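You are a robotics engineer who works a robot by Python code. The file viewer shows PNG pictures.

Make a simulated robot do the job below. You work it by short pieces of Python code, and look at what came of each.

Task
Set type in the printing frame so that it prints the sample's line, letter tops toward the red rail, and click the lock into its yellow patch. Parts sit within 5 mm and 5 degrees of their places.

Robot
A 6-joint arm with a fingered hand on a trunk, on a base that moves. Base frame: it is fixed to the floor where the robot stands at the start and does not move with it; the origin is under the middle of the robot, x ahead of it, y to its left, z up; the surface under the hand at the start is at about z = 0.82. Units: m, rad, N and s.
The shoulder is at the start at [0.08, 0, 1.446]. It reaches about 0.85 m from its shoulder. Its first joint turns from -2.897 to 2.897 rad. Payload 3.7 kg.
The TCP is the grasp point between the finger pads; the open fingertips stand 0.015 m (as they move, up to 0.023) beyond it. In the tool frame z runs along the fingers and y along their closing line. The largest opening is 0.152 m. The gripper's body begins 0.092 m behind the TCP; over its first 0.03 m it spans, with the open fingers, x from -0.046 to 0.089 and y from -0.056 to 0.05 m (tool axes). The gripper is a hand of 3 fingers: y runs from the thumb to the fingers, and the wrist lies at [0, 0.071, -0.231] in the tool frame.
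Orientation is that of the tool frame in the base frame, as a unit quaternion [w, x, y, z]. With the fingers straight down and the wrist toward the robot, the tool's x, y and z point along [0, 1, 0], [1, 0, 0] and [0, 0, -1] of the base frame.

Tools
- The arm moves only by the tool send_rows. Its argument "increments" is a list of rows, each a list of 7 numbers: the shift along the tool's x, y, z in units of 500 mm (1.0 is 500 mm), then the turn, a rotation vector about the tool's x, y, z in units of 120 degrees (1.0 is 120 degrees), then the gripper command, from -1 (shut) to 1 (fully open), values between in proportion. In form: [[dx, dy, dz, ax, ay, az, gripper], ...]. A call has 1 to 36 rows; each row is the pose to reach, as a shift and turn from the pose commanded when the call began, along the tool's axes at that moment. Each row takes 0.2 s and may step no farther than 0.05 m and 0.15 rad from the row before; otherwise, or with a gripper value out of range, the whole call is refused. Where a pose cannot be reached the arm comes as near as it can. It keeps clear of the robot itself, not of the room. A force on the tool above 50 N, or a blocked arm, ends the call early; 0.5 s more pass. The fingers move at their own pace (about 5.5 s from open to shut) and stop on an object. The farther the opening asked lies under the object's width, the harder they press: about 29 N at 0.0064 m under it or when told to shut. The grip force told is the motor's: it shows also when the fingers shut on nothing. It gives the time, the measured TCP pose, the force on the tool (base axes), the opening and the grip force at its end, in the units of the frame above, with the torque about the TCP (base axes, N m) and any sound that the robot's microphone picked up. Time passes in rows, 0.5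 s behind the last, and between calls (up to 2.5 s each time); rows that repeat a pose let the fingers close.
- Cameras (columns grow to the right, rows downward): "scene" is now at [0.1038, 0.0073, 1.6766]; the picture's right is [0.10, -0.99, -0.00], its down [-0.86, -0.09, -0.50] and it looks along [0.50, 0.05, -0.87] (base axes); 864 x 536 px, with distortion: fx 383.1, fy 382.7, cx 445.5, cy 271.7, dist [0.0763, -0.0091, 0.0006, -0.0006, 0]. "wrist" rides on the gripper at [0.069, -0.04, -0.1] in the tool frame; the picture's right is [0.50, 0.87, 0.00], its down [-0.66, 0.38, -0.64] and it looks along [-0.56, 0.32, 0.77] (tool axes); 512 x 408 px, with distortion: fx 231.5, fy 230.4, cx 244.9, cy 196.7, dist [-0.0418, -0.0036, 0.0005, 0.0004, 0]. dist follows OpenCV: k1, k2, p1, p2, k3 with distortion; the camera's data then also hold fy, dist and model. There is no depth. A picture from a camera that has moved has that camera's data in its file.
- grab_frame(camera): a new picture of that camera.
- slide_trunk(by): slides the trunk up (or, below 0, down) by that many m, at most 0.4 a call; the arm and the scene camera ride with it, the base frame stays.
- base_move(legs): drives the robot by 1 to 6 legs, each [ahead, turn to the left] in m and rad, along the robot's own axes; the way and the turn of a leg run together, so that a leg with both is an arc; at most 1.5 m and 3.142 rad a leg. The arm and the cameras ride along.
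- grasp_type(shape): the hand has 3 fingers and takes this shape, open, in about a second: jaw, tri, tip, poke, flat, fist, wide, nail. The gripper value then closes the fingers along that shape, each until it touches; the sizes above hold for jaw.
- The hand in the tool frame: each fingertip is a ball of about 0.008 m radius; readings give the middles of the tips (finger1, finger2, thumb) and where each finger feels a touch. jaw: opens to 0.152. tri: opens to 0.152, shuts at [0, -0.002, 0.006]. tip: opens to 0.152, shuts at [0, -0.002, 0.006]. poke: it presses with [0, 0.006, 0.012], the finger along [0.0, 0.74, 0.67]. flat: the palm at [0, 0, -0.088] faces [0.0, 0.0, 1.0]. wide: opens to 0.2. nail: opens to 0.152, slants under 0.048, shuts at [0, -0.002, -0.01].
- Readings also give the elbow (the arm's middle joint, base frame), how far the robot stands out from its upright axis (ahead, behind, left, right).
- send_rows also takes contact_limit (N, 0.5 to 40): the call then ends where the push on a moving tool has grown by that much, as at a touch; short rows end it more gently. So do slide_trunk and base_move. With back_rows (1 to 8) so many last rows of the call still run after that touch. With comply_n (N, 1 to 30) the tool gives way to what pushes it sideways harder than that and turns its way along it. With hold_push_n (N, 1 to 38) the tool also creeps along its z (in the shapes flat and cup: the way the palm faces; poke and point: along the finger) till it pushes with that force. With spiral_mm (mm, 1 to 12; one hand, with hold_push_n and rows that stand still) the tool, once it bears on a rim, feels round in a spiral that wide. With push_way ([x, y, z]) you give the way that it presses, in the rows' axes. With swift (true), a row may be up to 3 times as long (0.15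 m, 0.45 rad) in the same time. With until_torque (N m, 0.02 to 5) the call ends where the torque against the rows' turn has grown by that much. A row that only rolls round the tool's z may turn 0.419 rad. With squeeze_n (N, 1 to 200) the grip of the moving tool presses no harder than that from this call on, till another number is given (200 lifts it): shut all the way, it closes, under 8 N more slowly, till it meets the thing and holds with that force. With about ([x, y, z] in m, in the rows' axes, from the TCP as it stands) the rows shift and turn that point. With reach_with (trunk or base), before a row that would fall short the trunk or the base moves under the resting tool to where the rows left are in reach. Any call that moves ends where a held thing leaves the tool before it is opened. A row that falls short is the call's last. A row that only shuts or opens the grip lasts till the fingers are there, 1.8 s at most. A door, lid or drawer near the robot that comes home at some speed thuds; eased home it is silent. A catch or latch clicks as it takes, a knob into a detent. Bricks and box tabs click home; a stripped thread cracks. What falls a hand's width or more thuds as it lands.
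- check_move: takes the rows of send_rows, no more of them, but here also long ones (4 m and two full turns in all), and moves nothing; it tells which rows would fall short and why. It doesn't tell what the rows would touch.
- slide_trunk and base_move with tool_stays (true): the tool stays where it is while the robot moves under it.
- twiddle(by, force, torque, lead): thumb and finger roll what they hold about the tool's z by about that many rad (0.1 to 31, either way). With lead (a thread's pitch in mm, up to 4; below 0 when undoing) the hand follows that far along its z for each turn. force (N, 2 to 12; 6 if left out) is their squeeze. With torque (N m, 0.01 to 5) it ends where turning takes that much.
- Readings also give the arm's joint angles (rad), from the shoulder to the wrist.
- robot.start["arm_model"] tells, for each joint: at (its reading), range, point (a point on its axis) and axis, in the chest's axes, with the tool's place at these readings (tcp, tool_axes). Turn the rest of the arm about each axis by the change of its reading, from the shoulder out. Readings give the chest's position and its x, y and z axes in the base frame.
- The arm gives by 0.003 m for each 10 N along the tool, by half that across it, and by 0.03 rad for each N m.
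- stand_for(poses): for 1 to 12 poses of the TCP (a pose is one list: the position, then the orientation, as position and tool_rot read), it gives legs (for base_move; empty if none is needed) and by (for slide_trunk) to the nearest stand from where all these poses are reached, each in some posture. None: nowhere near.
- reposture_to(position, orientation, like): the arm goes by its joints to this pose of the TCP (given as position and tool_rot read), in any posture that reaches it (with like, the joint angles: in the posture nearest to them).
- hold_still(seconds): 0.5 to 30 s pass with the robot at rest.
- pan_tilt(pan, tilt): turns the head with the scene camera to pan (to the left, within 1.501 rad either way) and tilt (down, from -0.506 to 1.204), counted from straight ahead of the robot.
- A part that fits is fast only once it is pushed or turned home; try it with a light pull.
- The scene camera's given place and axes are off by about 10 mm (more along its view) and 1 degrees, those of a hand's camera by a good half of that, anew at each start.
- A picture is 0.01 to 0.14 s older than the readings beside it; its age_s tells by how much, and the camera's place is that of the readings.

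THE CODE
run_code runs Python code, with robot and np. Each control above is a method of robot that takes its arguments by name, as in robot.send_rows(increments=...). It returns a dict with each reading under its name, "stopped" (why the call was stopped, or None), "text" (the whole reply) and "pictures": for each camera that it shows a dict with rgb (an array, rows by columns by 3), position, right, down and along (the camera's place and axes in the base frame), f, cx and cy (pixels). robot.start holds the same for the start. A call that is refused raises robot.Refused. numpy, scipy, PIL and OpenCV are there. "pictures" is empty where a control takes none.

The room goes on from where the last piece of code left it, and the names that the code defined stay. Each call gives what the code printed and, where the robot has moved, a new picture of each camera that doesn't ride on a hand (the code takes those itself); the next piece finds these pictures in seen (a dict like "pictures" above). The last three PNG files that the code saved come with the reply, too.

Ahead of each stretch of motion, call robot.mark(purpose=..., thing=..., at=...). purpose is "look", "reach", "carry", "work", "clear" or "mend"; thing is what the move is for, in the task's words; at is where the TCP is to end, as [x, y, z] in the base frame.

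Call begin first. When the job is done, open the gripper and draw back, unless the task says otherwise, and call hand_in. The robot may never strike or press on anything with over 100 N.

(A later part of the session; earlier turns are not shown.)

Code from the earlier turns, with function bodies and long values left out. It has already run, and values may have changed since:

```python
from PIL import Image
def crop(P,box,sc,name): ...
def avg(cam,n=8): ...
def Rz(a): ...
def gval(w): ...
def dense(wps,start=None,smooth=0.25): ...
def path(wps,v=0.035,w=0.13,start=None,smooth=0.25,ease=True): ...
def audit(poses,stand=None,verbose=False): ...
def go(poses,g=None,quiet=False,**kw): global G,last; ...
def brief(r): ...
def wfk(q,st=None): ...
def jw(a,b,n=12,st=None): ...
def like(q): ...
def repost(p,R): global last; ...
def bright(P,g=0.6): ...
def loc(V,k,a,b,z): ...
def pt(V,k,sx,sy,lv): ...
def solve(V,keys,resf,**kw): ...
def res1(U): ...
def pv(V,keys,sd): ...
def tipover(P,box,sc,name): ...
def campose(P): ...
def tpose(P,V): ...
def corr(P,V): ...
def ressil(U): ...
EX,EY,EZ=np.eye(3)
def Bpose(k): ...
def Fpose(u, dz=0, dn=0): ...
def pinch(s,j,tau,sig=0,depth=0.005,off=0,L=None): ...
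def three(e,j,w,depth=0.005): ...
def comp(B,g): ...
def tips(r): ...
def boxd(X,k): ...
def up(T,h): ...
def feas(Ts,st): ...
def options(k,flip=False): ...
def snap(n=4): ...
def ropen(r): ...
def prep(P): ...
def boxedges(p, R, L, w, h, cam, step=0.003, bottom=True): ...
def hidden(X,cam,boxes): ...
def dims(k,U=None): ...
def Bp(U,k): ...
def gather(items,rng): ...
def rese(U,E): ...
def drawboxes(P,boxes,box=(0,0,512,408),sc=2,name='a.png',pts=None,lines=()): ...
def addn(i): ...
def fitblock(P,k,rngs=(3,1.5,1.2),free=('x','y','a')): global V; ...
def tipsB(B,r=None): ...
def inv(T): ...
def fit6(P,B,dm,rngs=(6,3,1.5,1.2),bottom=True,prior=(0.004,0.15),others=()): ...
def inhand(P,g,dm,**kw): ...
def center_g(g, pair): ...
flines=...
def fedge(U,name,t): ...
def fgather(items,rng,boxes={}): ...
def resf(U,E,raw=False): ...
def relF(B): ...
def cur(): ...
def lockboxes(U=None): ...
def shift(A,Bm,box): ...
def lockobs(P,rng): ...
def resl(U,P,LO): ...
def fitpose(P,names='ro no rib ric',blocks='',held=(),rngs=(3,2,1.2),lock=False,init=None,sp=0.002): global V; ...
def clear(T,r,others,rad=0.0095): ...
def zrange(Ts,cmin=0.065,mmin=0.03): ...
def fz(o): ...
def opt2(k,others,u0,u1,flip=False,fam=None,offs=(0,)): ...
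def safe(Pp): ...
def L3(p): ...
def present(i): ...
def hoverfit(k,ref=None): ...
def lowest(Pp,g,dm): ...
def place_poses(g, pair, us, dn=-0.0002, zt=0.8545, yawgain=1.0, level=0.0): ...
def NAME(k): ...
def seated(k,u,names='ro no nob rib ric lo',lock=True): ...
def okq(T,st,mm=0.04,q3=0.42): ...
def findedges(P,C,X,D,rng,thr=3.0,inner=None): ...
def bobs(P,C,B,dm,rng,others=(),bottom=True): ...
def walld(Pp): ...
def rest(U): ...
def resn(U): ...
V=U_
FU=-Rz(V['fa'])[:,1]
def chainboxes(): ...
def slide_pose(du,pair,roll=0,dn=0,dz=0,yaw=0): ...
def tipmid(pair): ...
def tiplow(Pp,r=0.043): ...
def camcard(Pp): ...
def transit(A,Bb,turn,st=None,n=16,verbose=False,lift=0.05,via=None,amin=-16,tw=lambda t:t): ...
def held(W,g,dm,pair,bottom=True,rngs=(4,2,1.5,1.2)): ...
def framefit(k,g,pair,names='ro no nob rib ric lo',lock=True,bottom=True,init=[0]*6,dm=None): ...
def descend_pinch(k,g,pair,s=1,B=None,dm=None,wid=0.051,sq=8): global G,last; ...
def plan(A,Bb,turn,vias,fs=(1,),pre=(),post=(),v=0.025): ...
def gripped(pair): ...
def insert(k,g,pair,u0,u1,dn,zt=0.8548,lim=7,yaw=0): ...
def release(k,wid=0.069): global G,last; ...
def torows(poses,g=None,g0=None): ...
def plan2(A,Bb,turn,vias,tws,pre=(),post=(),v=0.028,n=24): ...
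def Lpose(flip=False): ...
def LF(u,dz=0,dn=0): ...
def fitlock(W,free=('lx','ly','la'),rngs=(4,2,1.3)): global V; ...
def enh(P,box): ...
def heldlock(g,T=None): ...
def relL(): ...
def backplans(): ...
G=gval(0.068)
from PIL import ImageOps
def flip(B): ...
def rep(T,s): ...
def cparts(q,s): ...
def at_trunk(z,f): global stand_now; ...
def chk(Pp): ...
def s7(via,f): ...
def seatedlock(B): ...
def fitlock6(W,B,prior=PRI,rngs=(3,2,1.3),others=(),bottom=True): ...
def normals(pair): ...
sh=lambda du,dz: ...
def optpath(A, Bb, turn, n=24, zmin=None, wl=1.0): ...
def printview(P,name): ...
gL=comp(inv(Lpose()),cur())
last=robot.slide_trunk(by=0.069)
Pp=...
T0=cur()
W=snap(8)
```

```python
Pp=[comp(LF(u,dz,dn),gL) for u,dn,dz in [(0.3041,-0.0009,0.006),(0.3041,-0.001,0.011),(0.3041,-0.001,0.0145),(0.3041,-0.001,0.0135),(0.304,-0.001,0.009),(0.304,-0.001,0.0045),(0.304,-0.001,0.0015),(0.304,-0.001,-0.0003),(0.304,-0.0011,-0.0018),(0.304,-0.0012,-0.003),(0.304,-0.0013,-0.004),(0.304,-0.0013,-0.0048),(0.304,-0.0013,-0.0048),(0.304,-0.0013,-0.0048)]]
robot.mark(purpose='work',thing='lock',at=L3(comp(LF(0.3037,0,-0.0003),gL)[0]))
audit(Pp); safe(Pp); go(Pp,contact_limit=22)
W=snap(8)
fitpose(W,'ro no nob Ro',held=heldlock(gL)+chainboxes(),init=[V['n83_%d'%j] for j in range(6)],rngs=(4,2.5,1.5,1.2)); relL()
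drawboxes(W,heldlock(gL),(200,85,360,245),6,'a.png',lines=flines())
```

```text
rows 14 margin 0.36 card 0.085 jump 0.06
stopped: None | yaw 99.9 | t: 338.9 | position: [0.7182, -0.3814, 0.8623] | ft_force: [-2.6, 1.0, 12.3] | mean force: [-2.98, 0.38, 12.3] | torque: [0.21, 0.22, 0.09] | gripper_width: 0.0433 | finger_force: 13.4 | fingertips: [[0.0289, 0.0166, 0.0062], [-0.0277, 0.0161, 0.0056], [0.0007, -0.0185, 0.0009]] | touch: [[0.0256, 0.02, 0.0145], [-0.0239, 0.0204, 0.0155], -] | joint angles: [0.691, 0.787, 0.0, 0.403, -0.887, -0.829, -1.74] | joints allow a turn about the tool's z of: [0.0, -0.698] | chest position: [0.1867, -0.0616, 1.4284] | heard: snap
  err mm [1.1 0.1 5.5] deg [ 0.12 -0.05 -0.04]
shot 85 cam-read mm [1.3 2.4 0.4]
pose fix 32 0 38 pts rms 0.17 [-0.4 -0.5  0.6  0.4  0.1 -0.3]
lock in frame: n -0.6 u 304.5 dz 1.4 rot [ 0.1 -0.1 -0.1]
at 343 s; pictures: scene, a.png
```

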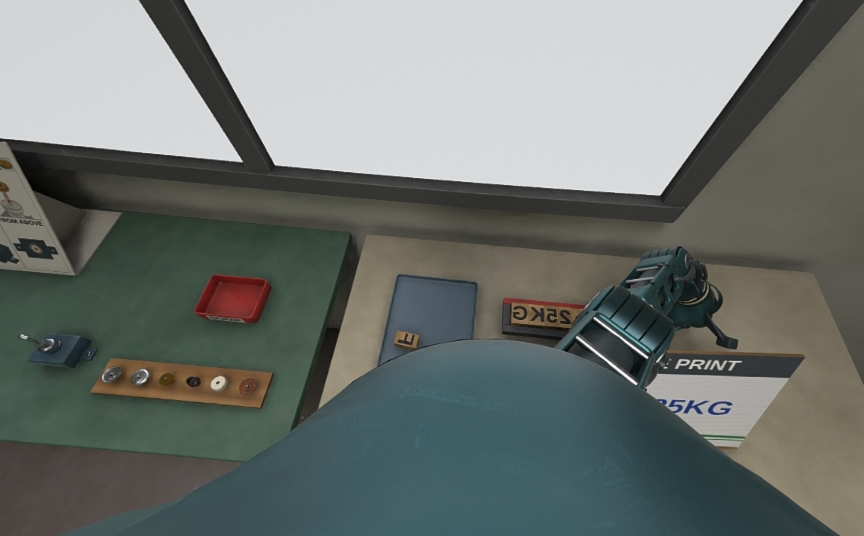

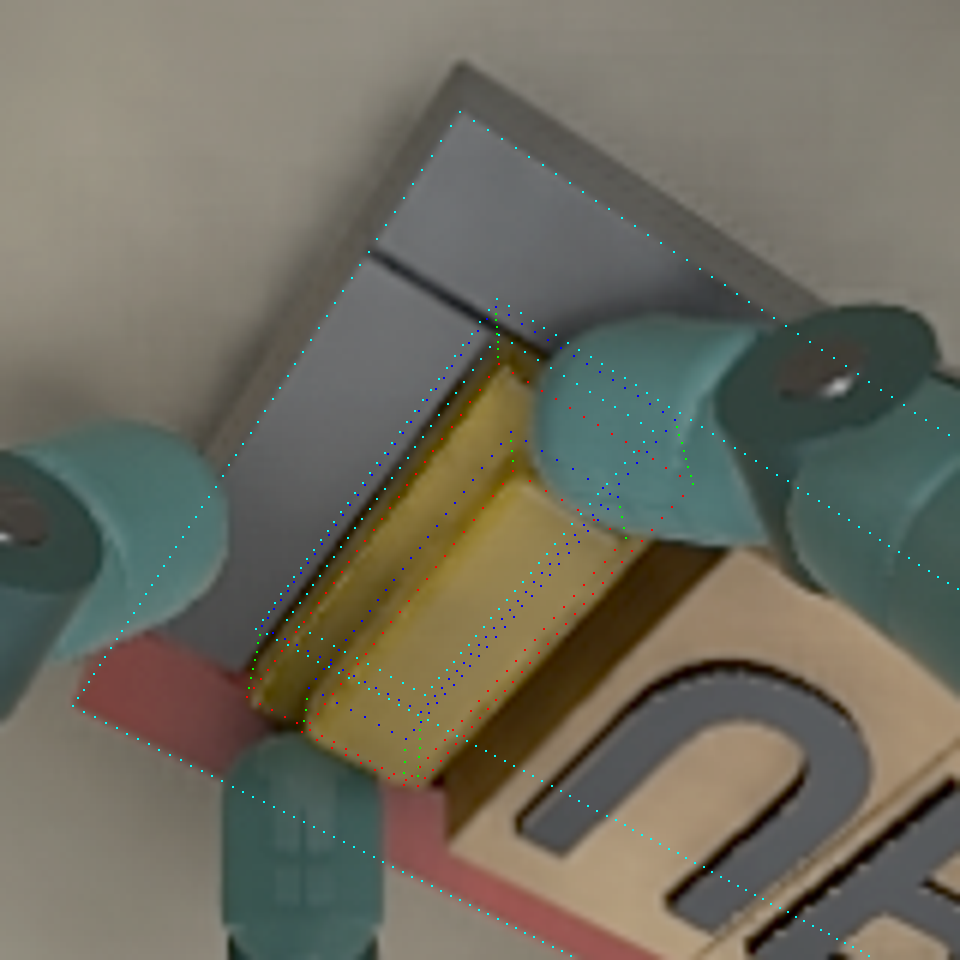

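```python
T0=cur(); go([up(T0,h) for h in (0.0025,0.0045,0.0056,0.0061,0.0061,0.0061,0.0061)])
def meanfz(): 
    import re; return float(re.search(r'mean force: \[(.*)\]',last['text']).group(1).split(',')[2])
for i in range(3):
    f=meanfz()
    if 'pop' in last['text'] or f<-1.0: break
    h=float(np.clip((f+1.3)/3000,0.0002,0.0007)); T0=cur(); go([up(T0,h/2)]+[up(T0,h)]*4)
W=snap(8)
fitpose(W,'ro no nob Ro',held=heldlock(gL)+chainboxes(),init=[V['n85_%d'%j] for j in range(6)],rngs=(4,2.5,1.5,1.2)); relL()
drawboxes(W,heldlock(gL),(200,85,360,245),6,'a.png',lines=flines())
```

```text
stopped: None | yaw 99.8 | t: 346.4 | position: [0.7179, -0.3814, 0.8626] | ft_force: [0.8, -2.6, 0.3] | mean force: [0.89, -2.22, 0.42] | torque: [-0.05, 0.07, 0.0] | gripper_width: 0.0431 | finger_force: 12.6 | fingertips: [[0.0285, 0.0163, 0.0058], [-0.0277, 0.0161, 0.0056], [0.0007, -0.0185, 0.0009]] | touch: [[0.025, 0.02, 0.0151], [-0.025, 0.0198, 0.015], -] | joint angles: [0.689, 0.742, 0.0, 0.506, -0.855, -0.866, -1.789] | joints allow a turn about the tool's z of: [0.0, -0.698] | chest position: [0.1894, -0.0634, 1.4287]
  err mm [ 0.1  0.5 -6.4] deg [-0.24 -0.14 -0.09]
stopped: None | yaw 99.8 | t: 347.8 | position: [0.7179, -0.3814, 0.8626] | ft_force: [0.1, -3.6, -0.7] | mean force: [0.93, -2.92, 0.86] | torque: [-0.04, 0.03, -0.01] | gripper_width: 0.0431 | finger_force: 13.2 | fingertips: [[0.0285, 0.0163, 0.0058], [-0.0277, 0.0161, 0.0056], [0.0007, -0.0185, 0.0009]] | touch: [[0.0251, 0.02, 0.0151], [-0.0241, 0.0197, 0.0148], -] | joint angles: [0.689, 0.742, 0.0, 0.506, -0.855, -0.866, -1.789] | joints allow a turn about the tool's z of: [0.0, -0.698] | chest position: [0.1893, -0.0634, 1.4287]
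  err mm [ 0.   0.  -0.6] deg [0. 0. 0.]
stopped: None | yaw 99.6 | t: 349.2 | position: [0.7178, -0.3813, 0.8626] | ft_force: [0.5, -3.0, -1.7] | mean force: [1.19, -3.24, -1.53] | torque: [-0.11, 0.04, -0.05] | gripper_width: 0.0427 | finger_force: 13.2 | fingertips: [[0.0285, 0.0163, 0.0058], [-0.0277, 0.0161, 0.0056], [0.0007, -0.0185, 0.0009]] | touch: [[0.0249, 0.0205, 0.0148], [-0.0252, 0.02, 0.0152], -] | joint angles: [0.689, 0.735, 0.0, 0.522, -0.852, -0.871, -1.794] | joints allow a turn about the tool's z of: [0.0, -0.698] | chest position: [0.1899, -0.0637, 1.4287]
  err mm [-0.1  0.1 -0.7] deg [-0.11 -0.02 -0.11]
shot 86 cam-read mm [1.5 2.3 1.2]
pose fix 32 0 38 pts rms 0.21 [-0.3 -0.6  0.8  0.4  0.1 -0.7]
lock in frame: n -0.9 u 304.5 dz 1.8 rot [-0.2 -0.2 -0.3]
at 353 s; pictures: scene, a.png
```

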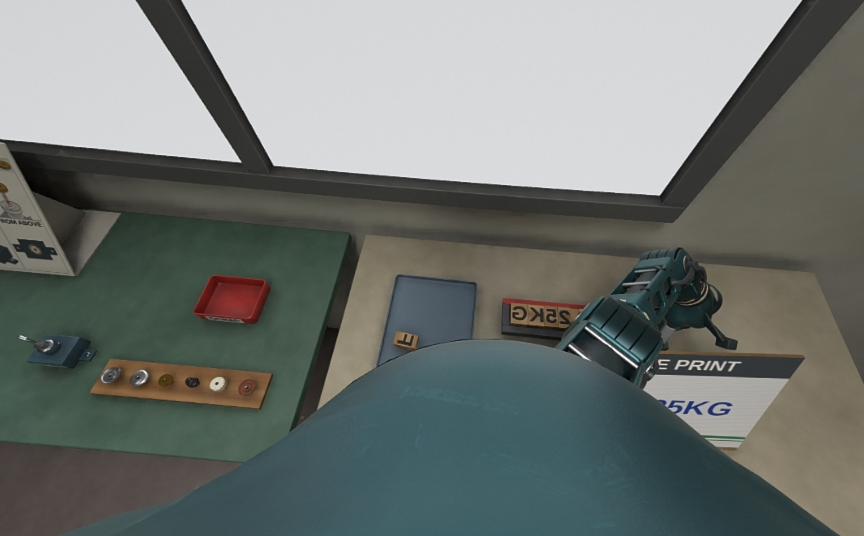

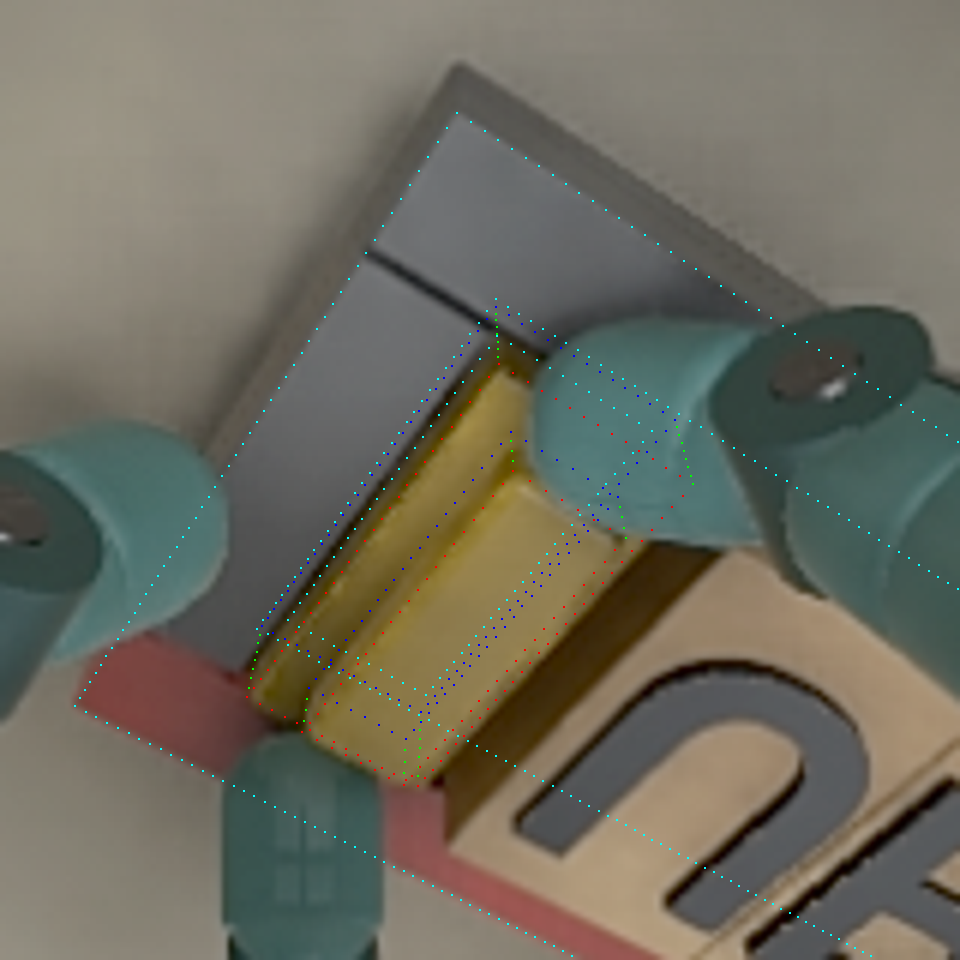

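```python
T0=cur(); Te=(np.array([0.78,0.05,0.96]),Rz(np.radians(35))@T0[1])
robot.mark(purpose='clear',thing='lock',at=L3(Te[0]))
Td=(T0[0]-EZ*0.0013+FU*0.0006,T0[1]); go([Td]*4,[G]*2+[gval(0.068)]*2); txt1=last['text']
W=snap(8); crop(bright(W),(200,85,360,245),5,'w.png')
tt=last.get('touch'); tp=np.array(last['fingertips']); print(tt)
if 'pop' not in txt1 and tp[0,0]-tp[1,0]>0.066:
    T0=cur(); Tb=up(T0,0.028); Tm=((Tb[0]+Te[0])/2+[0.037,-0.04,0.017],Rz(np.radians(17.5))@T0[1])
    Pp=path([Tb,Tm,Te],v=0.03); chk(Pp); m=audit(Pp); safe(Pp); assert m[1]>0.075
    n=len(Pp); go(Pp,[G]*2+list(np.linspace(G,1,n-1)[1:]))
    S=avg('scene',24); crop(S,(485,280,695,360),7,'s.png'); ImageOps.mirror(Image.open('s.png')).save('m.png')
```

```text
stopped: None | yaw 99.8 | t: 355.1 | position: [0.7178, -0.3805, 0.8641] | ft_force: [0.9, 0.5, -0.2] | mean force: [0.4, -1.18, 0.38] | torque: [-0.04, 0.01, -0.03] | gripper_width: 0.0684 | finger_force: 0.0 | fingertips: [[0.0367, 0.0213, 0.0062], [-0.0372, 0.0209, 0.0052], [-0.0007, -0.0429, 0.0058]] | joint angles: [0.691, 0.74, 0.0, 0.504, -0.853, -0.864, -1.787] | joints allow a turn about the tool's z of: [0.0, -0.698] | chest position: [0.1894, -0.0632, 1.4287]
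  err mm [0.2 2.  2. ] deg [ 0.21 -0.09  0.17]
shot 87 cam-read mm [ 1.3  1.  -1.4]
None
rows 17 margin 0.58 card 0.081 jump 0.16
   hand 0.045 wall 0.147 q3min 0.69
rows 17 margin 0.58 card 0.081 jump 0.16
stopped: None | yaw 134.5 | t: 359.0 | position: [0.7778, 0.0494, 0.9588] | ft_force: [0.1, 0.7, 0.7] | torque: [-0.04, 0.02, 0.0] | gripper_width: 0.1519 | finger_force: 0.0 | fingertips: [[0.0729, 0.0416, 0.0062], [-0.0737, 0.0417, 0.0057], [0.0, -0.085, 0.0062]] | joint angles: [-0.175, 0.552, 0.0, 1.236, -0.75, -1.426, -2.009] | joints allow a turn about the tool's z of: [1.222, -0.873] | chest position: [0.19, -0.0622, 1.4286]
  err mm [-2.2 -0.6 -1.2] deg [-0.32 -0.19 -0.08]
at 359 s; pictures: scene, w.png, s.png, m.png
```

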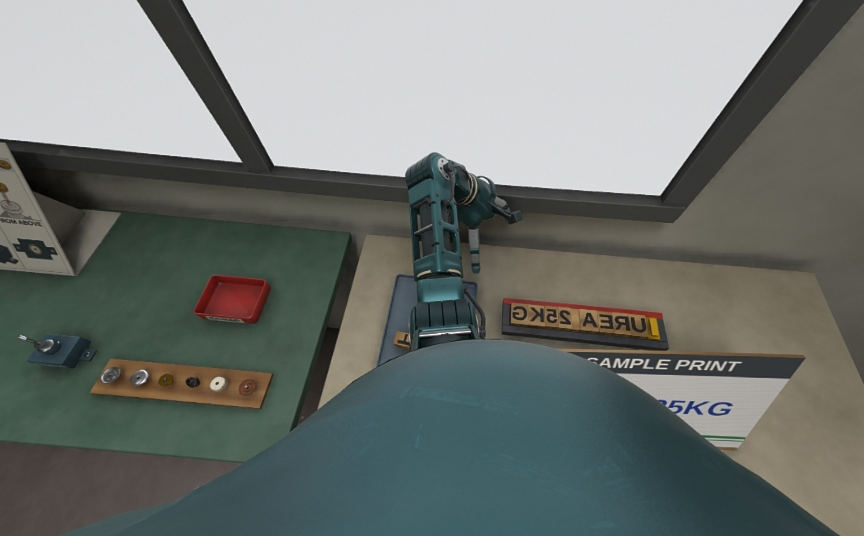

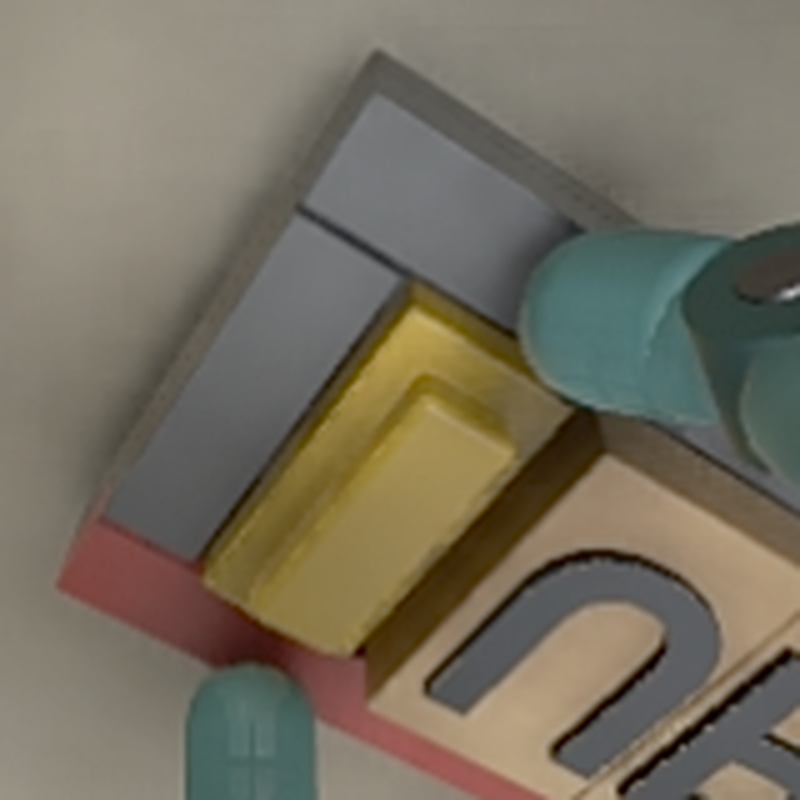

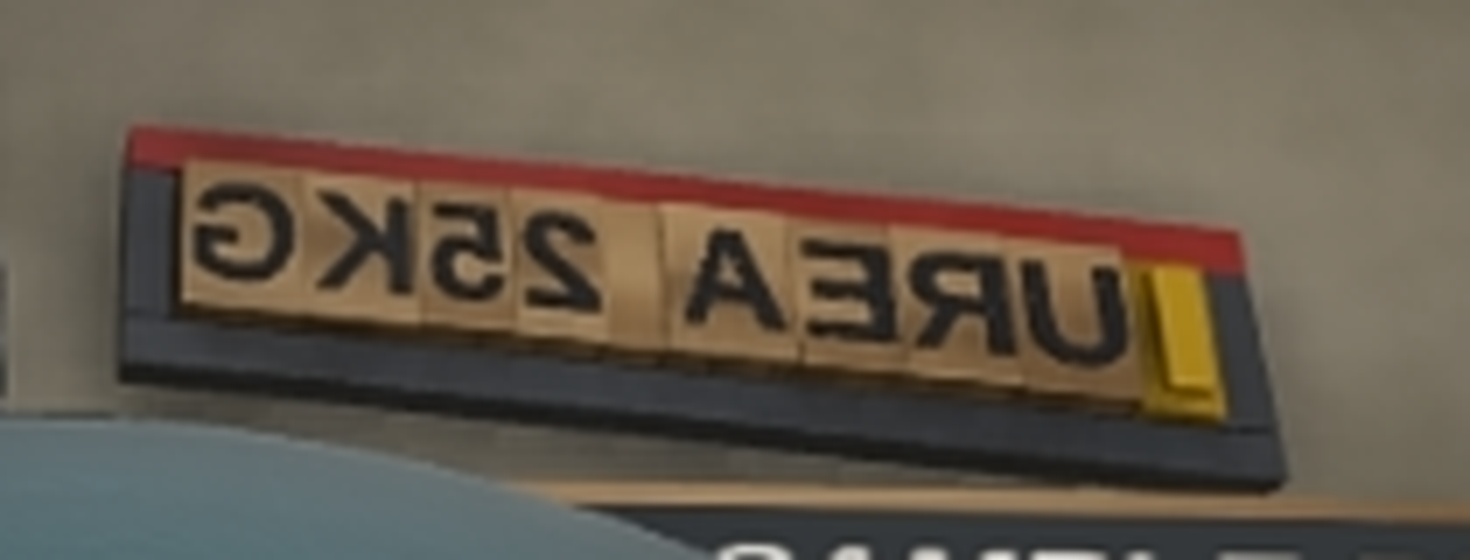

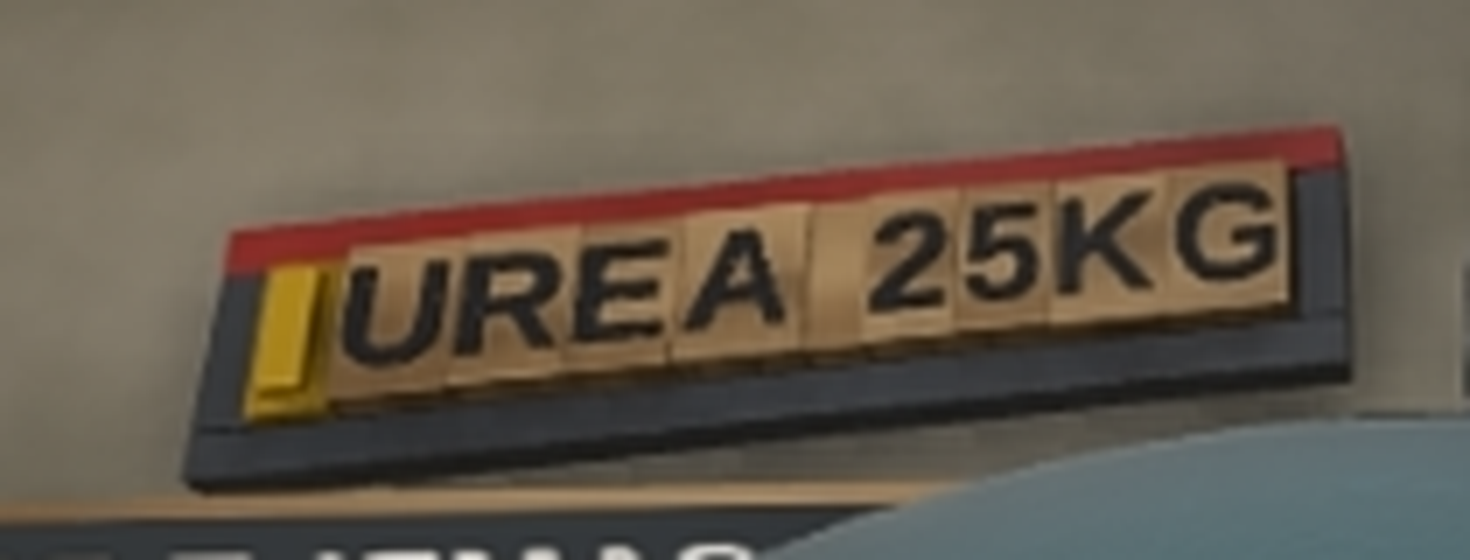

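Request:
hand_in()

```text
Handed in.
```

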